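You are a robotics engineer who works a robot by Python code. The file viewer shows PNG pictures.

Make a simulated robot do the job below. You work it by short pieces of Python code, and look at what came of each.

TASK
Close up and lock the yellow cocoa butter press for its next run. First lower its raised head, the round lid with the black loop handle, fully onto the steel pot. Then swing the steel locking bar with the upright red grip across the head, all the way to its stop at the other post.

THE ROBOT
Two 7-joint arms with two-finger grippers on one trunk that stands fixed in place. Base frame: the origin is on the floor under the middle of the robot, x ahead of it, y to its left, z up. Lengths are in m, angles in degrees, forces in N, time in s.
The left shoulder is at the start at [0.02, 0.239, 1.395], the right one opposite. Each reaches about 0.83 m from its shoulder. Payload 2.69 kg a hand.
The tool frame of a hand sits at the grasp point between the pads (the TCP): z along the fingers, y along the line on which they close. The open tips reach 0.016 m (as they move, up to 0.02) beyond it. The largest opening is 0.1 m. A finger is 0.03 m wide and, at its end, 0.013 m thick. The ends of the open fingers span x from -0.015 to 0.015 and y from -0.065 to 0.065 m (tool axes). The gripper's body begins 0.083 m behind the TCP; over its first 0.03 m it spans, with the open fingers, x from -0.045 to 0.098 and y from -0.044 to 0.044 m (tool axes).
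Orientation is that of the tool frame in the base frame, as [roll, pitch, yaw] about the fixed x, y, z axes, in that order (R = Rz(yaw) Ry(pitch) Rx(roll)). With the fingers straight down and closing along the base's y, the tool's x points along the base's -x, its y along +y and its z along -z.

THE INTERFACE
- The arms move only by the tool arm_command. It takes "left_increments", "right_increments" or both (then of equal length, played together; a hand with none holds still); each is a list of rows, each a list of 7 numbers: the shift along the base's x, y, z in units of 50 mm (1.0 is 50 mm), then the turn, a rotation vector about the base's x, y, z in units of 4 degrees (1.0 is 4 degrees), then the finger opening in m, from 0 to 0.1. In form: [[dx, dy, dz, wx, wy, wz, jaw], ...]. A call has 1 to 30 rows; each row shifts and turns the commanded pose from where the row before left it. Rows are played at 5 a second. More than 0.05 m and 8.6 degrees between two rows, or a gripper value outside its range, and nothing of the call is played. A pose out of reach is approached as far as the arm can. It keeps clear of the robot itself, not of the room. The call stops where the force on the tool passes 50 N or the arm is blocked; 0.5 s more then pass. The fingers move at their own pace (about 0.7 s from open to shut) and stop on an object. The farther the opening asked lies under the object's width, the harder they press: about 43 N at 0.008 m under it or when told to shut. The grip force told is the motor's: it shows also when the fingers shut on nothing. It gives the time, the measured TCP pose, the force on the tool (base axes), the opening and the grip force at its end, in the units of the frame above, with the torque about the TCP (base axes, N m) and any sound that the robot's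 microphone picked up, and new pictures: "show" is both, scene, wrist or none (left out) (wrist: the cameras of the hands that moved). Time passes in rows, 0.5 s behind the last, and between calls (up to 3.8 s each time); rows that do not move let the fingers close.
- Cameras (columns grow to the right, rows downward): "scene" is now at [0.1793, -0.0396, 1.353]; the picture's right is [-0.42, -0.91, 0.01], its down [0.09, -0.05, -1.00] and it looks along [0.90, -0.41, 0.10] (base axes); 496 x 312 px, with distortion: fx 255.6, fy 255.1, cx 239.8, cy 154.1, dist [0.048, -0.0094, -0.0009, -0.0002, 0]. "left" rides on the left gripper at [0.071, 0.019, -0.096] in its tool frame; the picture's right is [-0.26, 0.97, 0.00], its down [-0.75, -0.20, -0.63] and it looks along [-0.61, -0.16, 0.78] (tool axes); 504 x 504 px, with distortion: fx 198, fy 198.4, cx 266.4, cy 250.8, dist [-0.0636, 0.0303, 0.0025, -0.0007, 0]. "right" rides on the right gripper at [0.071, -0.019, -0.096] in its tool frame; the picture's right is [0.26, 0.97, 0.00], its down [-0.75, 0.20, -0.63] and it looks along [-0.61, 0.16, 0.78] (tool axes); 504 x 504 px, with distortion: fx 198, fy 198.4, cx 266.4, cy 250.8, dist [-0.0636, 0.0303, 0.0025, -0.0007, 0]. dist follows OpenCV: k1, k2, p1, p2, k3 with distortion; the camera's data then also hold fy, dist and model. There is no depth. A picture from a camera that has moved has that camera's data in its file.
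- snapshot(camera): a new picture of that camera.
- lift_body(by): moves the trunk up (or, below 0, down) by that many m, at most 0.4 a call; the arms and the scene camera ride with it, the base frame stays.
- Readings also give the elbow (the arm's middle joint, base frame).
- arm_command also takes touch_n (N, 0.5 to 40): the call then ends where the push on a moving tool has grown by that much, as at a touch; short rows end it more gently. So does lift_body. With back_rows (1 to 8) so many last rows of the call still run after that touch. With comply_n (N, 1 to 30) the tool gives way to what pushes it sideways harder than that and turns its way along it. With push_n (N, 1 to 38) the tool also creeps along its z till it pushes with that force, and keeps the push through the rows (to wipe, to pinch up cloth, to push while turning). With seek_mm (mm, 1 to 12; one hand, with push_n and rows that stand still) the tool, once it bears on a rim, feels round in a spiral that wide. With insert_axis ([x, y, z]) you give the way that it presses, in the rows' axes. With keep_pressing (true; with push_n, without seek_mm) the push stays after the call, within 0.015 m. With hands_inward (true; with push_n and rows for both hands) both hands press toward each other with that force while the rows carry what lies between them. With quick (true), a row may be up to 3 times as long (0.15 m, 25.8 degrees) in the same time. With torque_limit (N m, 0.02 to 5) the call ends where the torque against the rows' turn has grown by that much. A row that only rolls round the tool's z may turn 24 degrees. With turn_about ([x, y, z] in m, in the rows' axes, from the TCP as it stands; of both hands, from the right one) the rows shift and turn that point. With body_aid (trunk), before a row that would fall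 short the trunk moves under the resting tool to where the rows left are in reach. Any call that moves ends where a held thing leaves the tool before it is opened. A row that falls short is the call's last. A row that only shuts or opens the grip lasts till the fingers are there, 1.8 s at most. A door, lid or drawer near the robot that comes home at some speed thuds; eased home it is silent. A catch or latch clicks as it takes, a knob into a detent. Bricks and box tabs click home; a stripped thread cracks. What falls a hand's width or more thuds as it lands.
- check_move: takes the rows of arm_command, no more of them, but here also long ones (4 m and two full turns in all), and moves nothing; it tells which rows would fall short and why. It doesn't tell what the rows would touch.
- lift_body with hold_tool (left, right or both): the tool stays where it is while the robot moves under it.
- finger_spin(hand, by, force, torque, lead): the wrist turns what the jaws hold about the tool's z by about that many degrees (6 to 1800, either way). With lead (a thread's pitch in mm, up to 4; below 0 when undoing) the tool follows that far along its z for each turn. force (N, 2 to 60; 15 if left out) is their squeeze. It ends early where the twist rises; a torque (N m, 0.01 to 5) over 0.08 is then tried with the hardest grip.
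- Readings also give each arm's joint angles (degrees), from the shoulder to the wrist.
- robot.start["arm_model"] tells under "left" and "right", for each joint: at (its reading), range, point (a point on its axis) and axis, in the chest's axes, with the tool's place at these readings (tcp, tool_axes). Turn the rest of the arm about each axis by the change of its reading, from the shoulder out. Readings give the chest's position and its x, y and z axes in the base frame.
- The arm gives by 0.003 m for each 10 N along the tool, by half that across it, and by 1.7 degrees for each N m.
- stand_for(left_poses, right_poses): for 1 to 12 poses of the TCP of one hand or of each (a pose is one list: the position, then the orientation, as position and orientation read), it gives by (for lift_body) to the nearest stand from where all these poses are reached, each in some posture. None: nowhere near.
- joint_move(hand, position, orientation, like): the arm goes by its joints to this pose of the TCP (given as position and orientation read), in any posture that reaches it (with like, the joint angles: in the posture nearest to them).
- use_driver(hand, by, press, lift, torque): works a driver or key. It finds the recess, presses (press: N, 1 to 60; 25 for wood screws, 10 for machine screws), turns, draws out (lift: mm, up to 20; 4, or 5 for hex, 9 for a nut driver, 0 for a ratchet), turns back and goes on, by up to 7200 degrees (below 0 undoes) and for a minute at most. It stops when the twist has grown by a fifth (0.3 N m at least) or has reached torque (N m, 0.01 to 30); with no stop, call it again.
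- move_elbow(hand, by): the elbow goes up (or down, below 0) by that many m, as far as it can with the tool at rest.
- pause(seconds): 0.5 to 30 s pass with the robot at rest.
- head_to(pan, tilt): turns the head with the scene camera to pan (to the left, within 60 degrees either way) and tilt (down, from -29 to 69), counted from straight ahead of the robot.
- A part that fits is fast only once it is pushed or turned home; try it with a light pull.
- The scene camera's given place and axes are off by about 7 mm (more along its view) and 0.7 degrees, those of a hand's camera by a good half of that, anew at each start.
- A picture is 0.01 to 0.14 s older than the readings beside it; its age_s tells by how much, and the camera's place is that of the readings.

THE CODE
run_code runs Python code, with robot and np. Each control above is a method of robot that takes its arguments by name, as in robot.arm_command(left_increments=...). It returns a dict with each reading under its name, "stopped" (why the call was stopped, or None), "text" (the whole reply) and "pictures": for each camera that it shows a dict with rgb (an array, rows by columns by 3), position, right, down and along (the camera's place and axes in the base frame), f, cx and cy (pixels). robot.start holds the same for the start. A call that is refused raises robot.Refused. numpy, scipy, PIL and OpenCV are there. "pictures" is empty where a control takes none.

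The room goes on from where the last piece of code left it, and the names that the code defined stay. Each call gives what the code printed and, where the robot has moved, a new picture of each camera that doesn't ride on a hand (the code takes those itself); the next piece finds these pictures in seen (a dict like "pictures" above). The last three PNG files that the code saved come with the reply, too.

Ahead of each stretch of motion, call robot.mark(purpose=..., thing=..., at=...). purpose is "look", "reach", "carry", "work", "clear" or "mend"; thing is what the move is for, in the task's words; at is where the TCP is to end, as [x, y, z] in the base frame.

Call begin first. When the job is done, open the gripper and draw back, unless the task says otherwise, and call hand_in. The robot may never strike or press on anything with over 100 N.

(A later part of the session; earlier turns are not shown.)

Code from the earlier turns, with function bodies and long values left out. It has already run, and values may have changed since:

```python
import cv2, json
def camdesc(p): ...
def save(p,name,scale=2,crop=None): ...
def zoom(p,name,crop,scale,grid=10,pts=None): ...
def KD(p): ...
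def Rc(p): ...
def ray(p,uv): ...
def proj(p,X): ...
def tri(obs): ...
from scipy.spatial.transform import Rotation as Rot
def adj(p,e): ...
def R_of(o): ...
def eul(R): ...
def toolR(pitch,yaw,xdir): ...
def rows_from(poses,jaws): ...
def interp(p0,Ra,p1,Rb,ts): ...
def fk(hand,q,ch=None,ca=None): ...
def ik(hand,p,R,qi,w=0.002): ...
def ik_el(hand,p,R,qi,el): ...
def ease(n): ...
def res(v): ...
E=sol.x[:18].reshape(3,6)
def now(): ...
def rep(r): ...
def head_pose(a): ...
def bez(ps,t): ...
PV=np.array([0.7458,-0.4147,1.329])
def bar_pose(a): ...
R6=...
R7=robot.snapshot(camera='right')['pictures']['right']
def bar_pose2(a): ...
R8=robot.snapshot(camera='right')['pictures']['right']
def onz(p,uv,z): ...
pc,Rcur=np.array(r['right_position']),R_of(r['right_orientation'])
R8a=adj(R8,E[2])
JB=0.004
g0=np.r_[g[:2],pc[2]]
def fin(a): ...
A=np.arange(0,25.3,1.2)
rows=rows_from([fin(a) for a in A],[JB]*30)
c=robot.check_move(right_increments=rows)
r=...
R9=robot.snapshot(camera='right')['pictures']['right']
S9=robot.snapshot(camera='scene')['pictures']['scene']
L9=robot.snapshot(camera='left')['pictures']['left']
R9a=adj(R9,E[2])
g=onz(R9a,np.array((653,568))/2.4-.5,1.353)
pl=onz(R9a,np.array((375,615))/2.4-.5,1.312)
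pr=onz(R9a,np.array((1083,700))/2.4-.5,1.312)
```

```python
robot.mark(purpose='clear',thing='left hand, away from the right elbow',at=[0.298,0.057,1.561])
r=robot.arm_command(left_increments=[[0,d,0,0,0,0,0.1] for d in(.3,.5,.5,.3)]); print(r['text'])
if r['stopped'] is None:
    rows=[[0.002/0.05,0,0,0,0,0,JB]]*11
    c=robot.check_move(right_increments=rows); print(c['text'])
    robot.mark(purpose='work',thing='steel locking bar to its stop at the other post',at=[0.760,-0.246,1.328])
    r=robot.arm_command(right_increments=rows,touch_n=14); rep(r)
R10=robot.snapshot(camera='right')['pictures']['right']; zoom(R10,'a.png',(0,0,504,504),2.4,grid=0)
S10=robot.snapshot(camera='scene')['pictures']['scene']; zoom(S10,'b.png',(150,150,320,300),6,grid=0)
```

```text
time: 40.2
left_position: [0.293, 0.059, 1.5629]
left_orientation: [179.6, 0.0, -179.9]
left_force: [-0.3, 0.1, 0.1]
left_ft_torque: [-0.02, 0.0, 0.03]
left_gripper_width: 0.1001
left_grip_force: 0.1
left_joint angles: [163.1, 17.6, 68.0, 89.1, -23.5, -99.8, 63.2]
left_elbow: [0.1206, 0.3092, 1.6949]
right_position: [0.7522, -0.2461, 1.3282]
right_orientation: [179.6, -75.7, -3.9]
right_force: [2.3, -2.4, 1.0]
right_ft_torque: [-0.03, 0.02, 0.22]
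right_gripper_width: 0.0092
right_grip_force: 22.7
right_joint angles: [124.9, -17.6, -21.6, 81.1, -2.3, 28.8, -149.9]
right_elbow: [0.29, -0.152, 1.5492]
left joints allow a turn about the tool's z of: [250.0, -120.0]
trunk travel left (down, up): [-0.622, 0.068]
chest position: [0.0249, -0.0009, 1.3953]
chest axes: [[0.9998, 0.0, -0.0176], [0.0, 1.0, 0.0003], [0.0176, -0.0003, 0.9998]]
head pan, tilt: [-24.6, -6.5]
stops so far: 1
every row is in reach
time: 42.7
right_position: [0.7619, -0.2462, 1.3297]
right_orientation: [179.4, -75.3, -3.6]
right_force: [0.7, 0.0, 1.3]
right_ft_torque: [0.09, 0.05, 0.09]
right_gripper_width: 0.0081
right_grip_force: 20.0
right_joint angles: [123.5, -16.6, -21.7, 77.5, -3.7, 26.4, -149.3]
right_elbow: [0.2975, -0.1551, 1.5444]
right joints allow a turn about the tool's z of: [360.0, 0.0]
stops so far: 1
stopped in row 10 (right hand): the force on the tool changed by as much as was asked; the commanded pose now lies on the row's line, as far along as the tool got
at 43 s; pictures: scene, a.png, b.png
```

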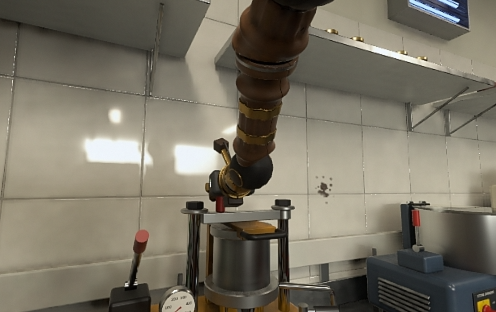

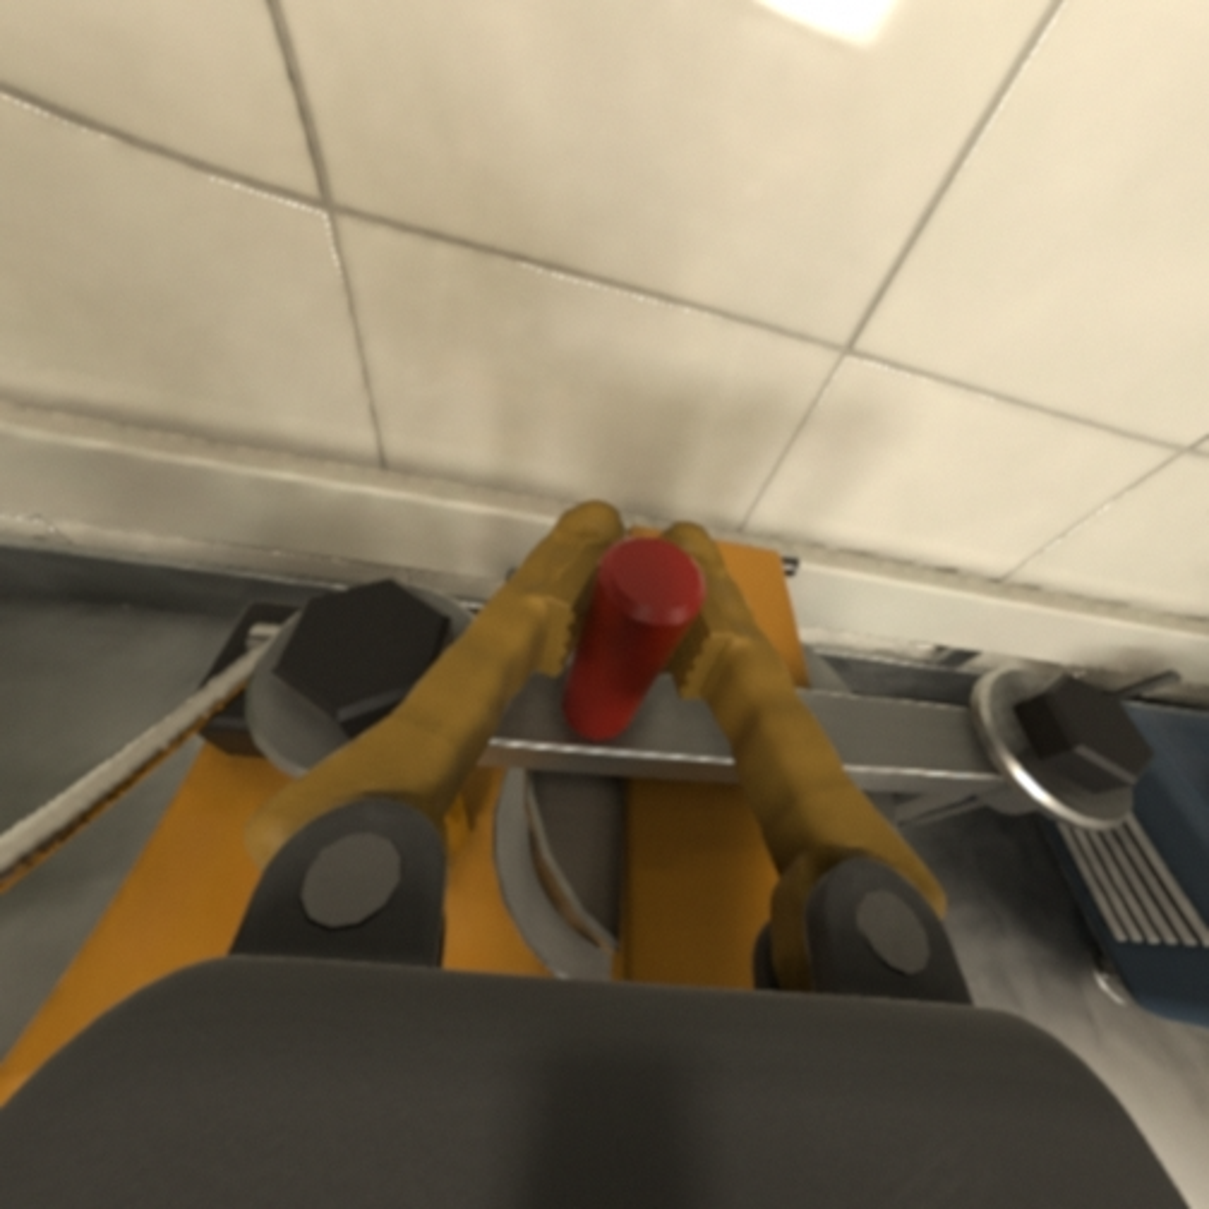

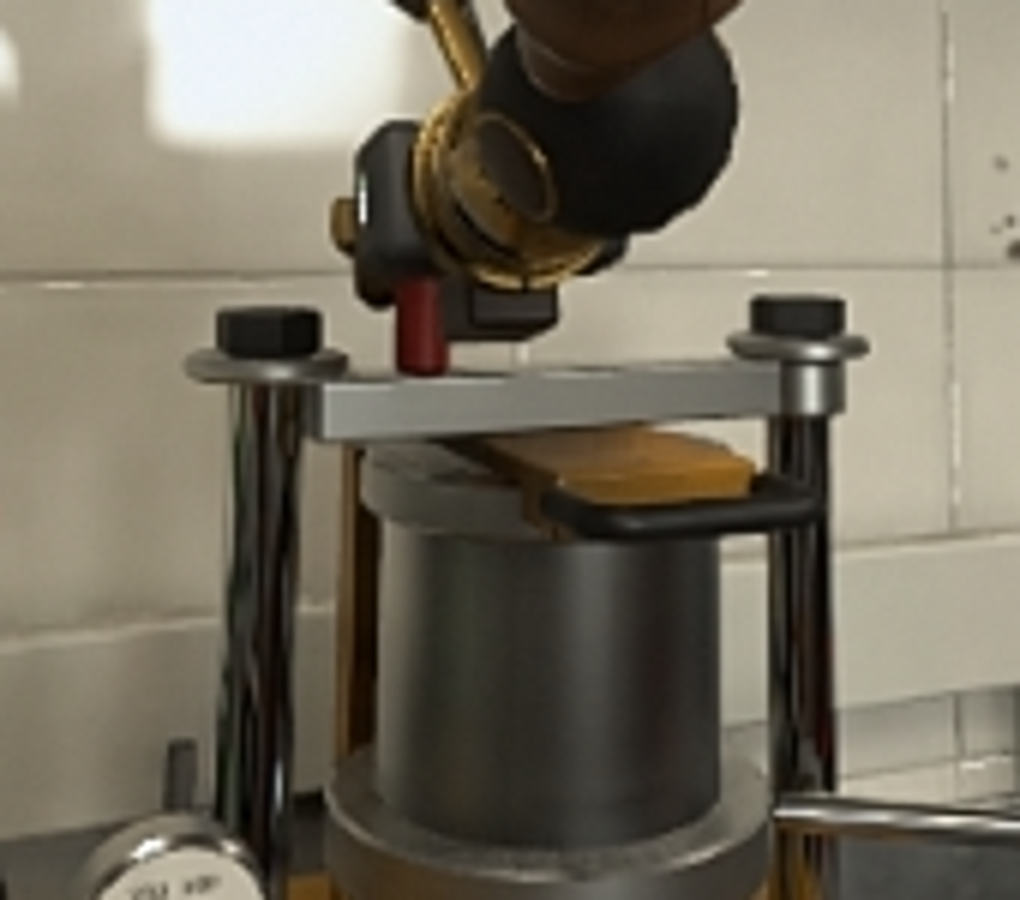

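```python
R10a=adj(R10,E[2])
g=onz(R10a,np.array((652,579))/2.4-.5,1.353); pl=onz(R10a,np.array((362,645))/2.4-.5,1.312); pr=onz(R10a,np.array((1099,727))/2.4-.5,1.312)
da=np.degrees(np.arctan2(*(g-pr)[1::-1]))-np.degrees(np.arctan2(*(pl-pr)[1::-1]))
e1=onz(R10a,np.array((495,742))/2.4-.5,1.291);e2=onz(R10a,np.array((995,776))/2.4-.5,1.291)
print(g,pl,pr,da,np.degrees(np.arctan2(*(e1-e2)[1::-1])))
if abs(da)<1.0:
    pc,Rcur=np.array(r['right_position']),R_of(r['right_orientation'])
    end=np.array([0.60,-0.30,1.42])
    f=Rcur[:,2].copy();f[2]=0;f/=np.linalg.norm(f)
    ts=ease(12)
    poses=[(bez([pc,pc-0.03*f+[0,0,0.04],pc-0.09*f+[0,-0.005,0.08],end],t),Rcur) for t in ts]
    rows=[[0,0,0,0,0,0,0.033]]+rows_from(poses,np.minimum(0.06,0.036+0.004*np.arange(12)))
    c=robot.check_move(right_increments=rows); print(c['text'])
    if 'every row' in c['text']:
        robot.mark(purpose='clear',thing='red grip of the locking bar',at=[float(a) for a in end])
        r=robot.arm_command(right_increments=rows,show='both'); rep(r)
        R11=r['pictures']['right'];S11=r['pictures']['scene']
        zoom(R11,'a.png',(0,0,504,504),2.4,grid=0);zoom(S11,'b.png',(150,150,320,300),6,grid=0)
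        L11=robot.snapshot(camera='left')['pictures']['left']; zoom(L11,'c.png',(0,0,504,504),2,grid=0)
```

```text
[ 0.7453 -0.2416  1.353 ] [ 0.7456 -0.1806  1.312 ] [ 0.7455 -0.4149  1.312 ] 0.07527052990178618 90.25518430524735
every row is in reach
time: 46.2
right_position: [0.6013, -0.3014, 1.4187]
right_orientation: [179.3, -75.7, -4.2]
right_force: [0.2, -1.3, 0.4]
right_ft_torque: [-0.02, 0.01, -0.04]
right_gripper_width: 0.0602
right_grip_force: 0.1
right_joint angles: [156.1, -11.0, -16.1, 118.4, -14.7, 38.9, -153.8]
right_elbow: [0.1759, -0.186, 1.6745]
right joints allow a turn about the tool's z of: [360.0, -20.0]
stops so far: 1
at 46 s; pictures: scene, a.png, b.png, c.png
```

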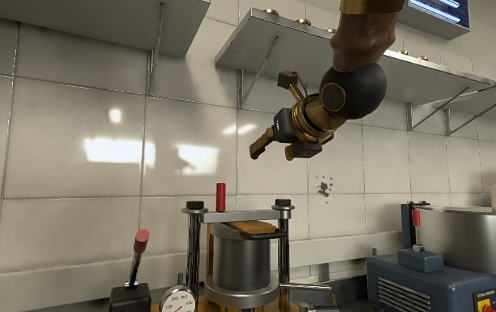

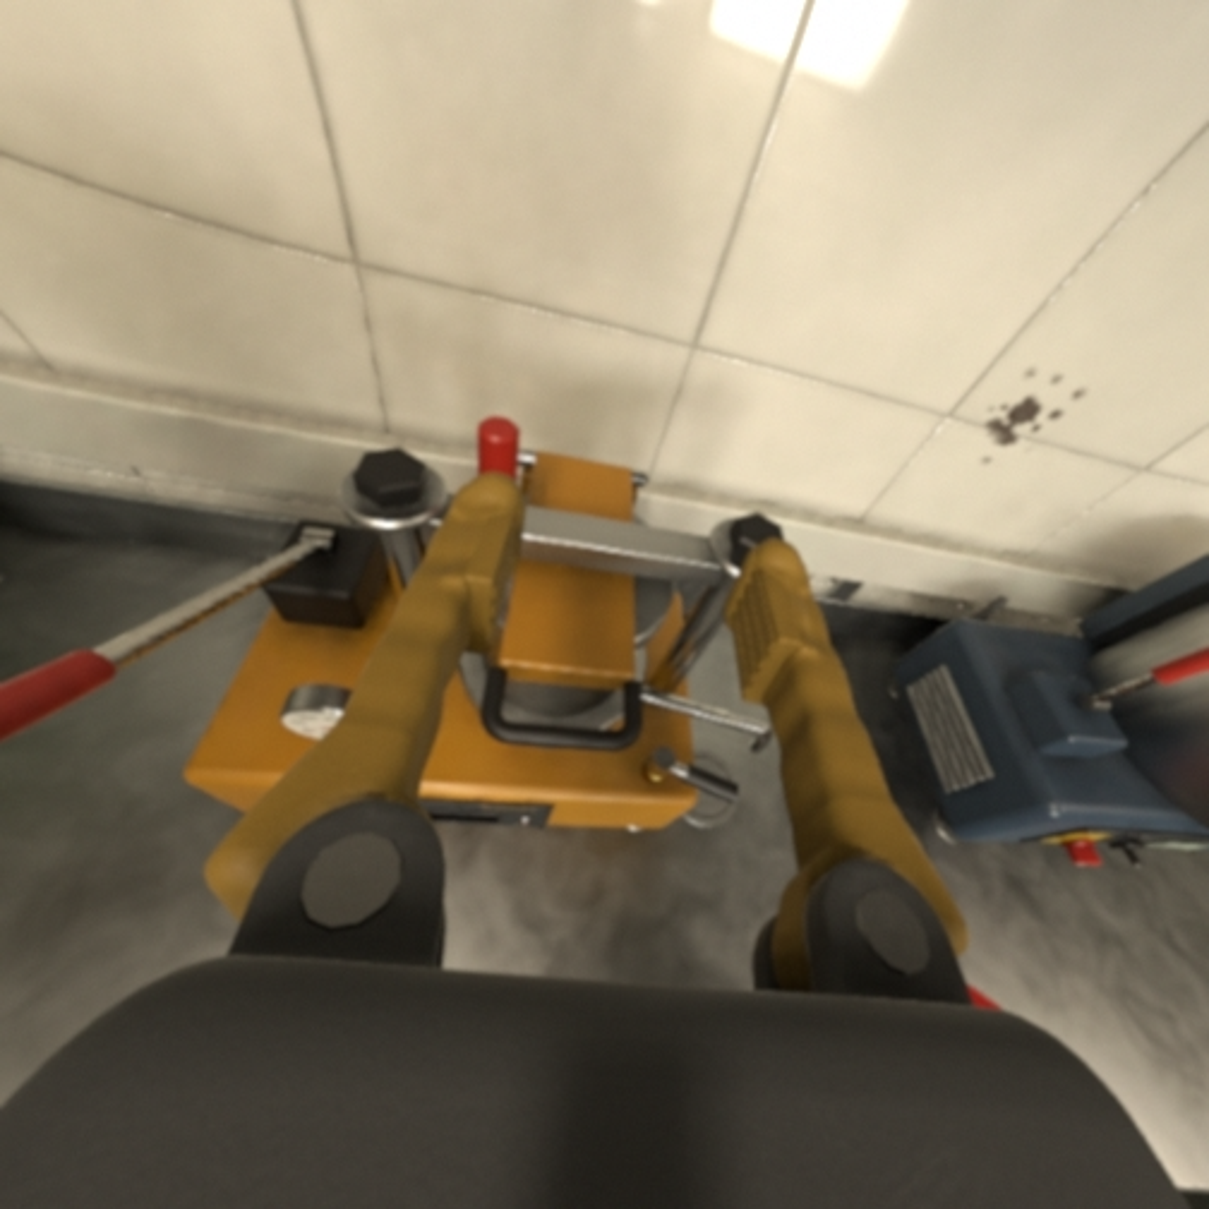

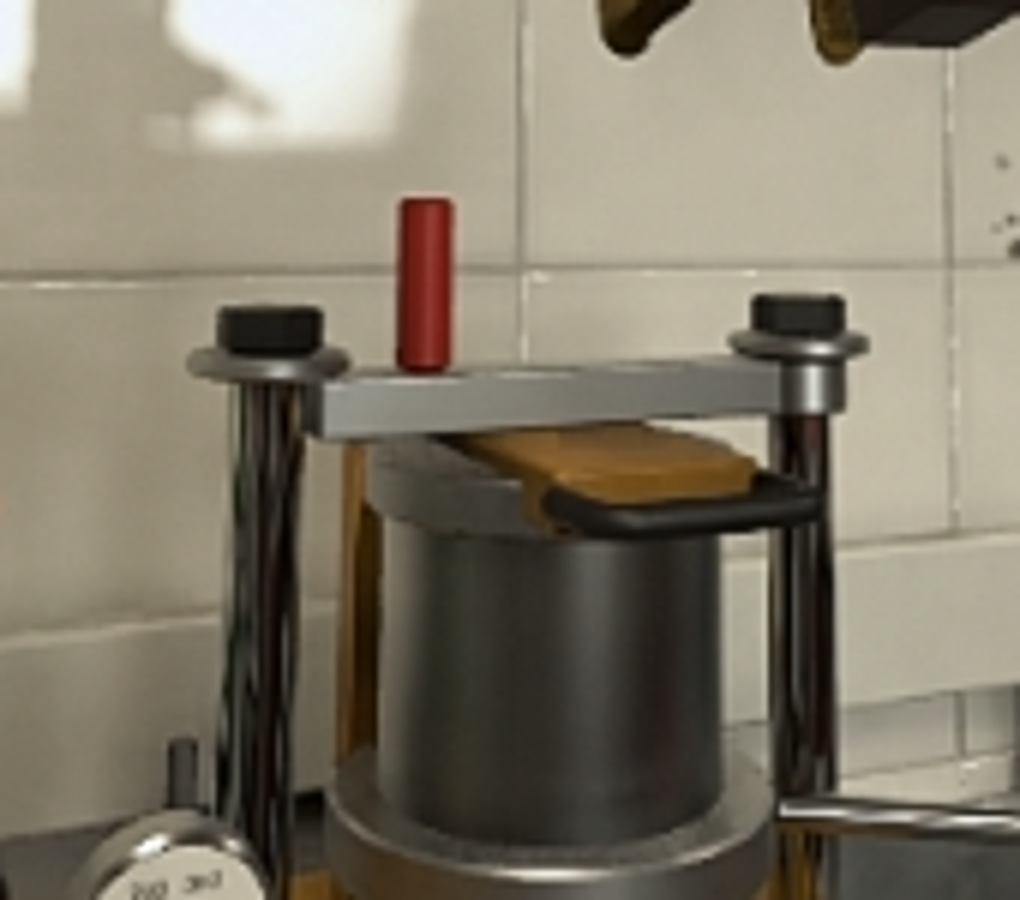

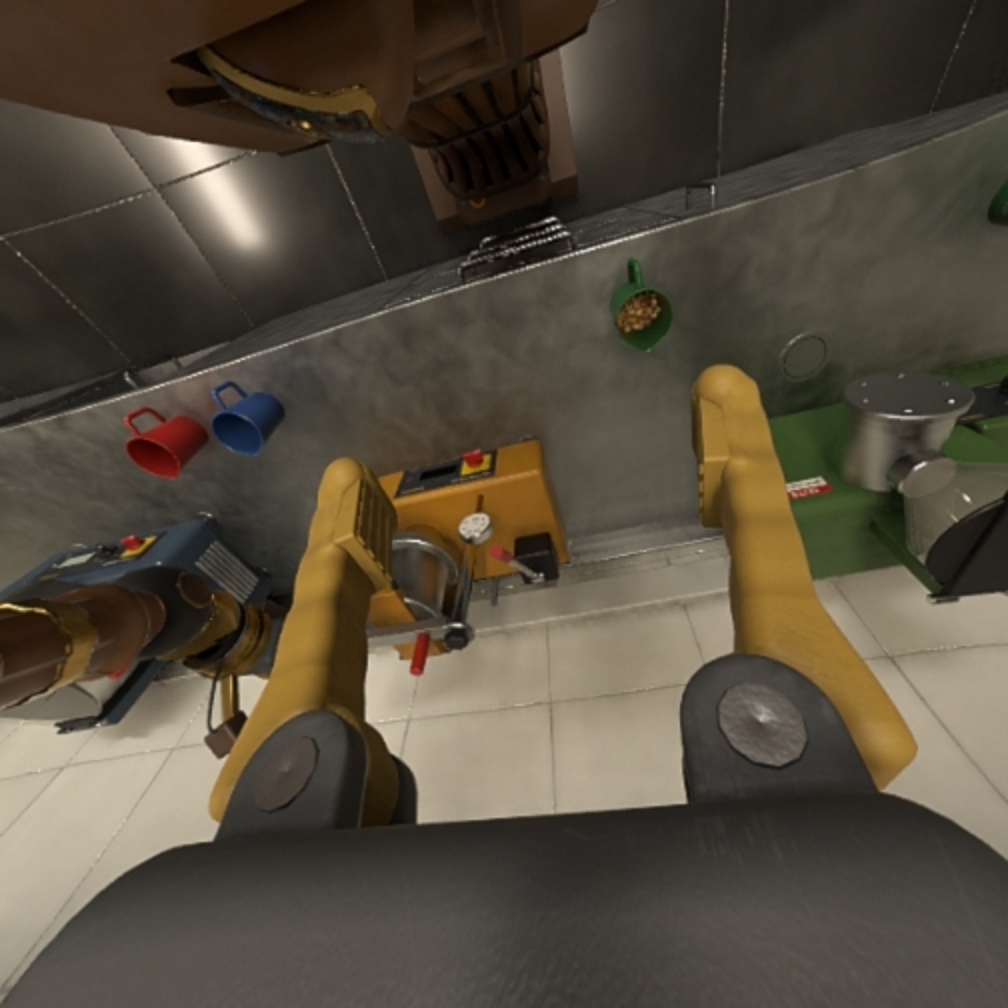

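```python
def cen(p,box,fn):
    a=p['rgb'][box[1]:box[3],box[0]:box[2]].astype(float); w=fn(a).mean(0); w=np.clip((w-w.min())/(np.percentile(w,75)-w.min()),0,1); w[w<.15]=0
    return box[0]+(w*np.arange(len(w))).sum()/w.sum()
def shift(pa,pb,box):
    a=cv2.cvtColor(pa['rgb'],cv2.COLOR_RGB2GRAY).astype(np.float32);b=cv2.cvtColor(pb['rgb'],cv2.COLOR_RGB2GRAY).astype(np.float32)
    W=np.array([[1,0,box[0]],[0,1,box[1]]],np.float32)
    _,W=cv2.findTransformECC(a[box[1]:box[3],box[0]:box[2]].copy(),b,W,cv2.MOTION_TRANSLATION,(3,100,1e-6),None,1); return W[:,2]-box[:2]
for n,p in(('2deg short',S9),('released',S11)):
    print(n,'grip',shift(S10,p,(211,202,229,211)),'post',shift(S10,p,(180,197,208,212)),'barend',shift(S10,p,(200,214,208,222)))
R11a=adj(R11,E[2])
e1=onz(R11a,np.array((524,536))/2.4-.5,1.291);e2=onz(R11a,np.array((716,566))/2.4-.5,1.291);print(e1,e2,np.degrees(np.arctan2(*(e1-e2)[1::-1])))
print(onz(R11a,np.array((498,428))/2.4-.5,1.353),onz(R11a,np.array((388,470))/2.4-.5,1.312))
```

```text
2deg short grip [1.3213 0.7158] post [ 0.127  -0.1853] barend [1.2736 0.5196]
released grip [-0.2058 -0.5987] post [ 0.2175 -0.3089] barend [0.208 0.466]
[ 0.7313 -0.2618  1.291 ] [ 0.7313 -0.3886  1.291 ] 90.00921634397947
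[ 0.7482 -0.2423  1.353 ] [ 0.747  -0.1812  1.312 ]
at 46 s; pictures: none, as the robot has not moved
```

Request:
hand_in()

```text
Handed in.
```

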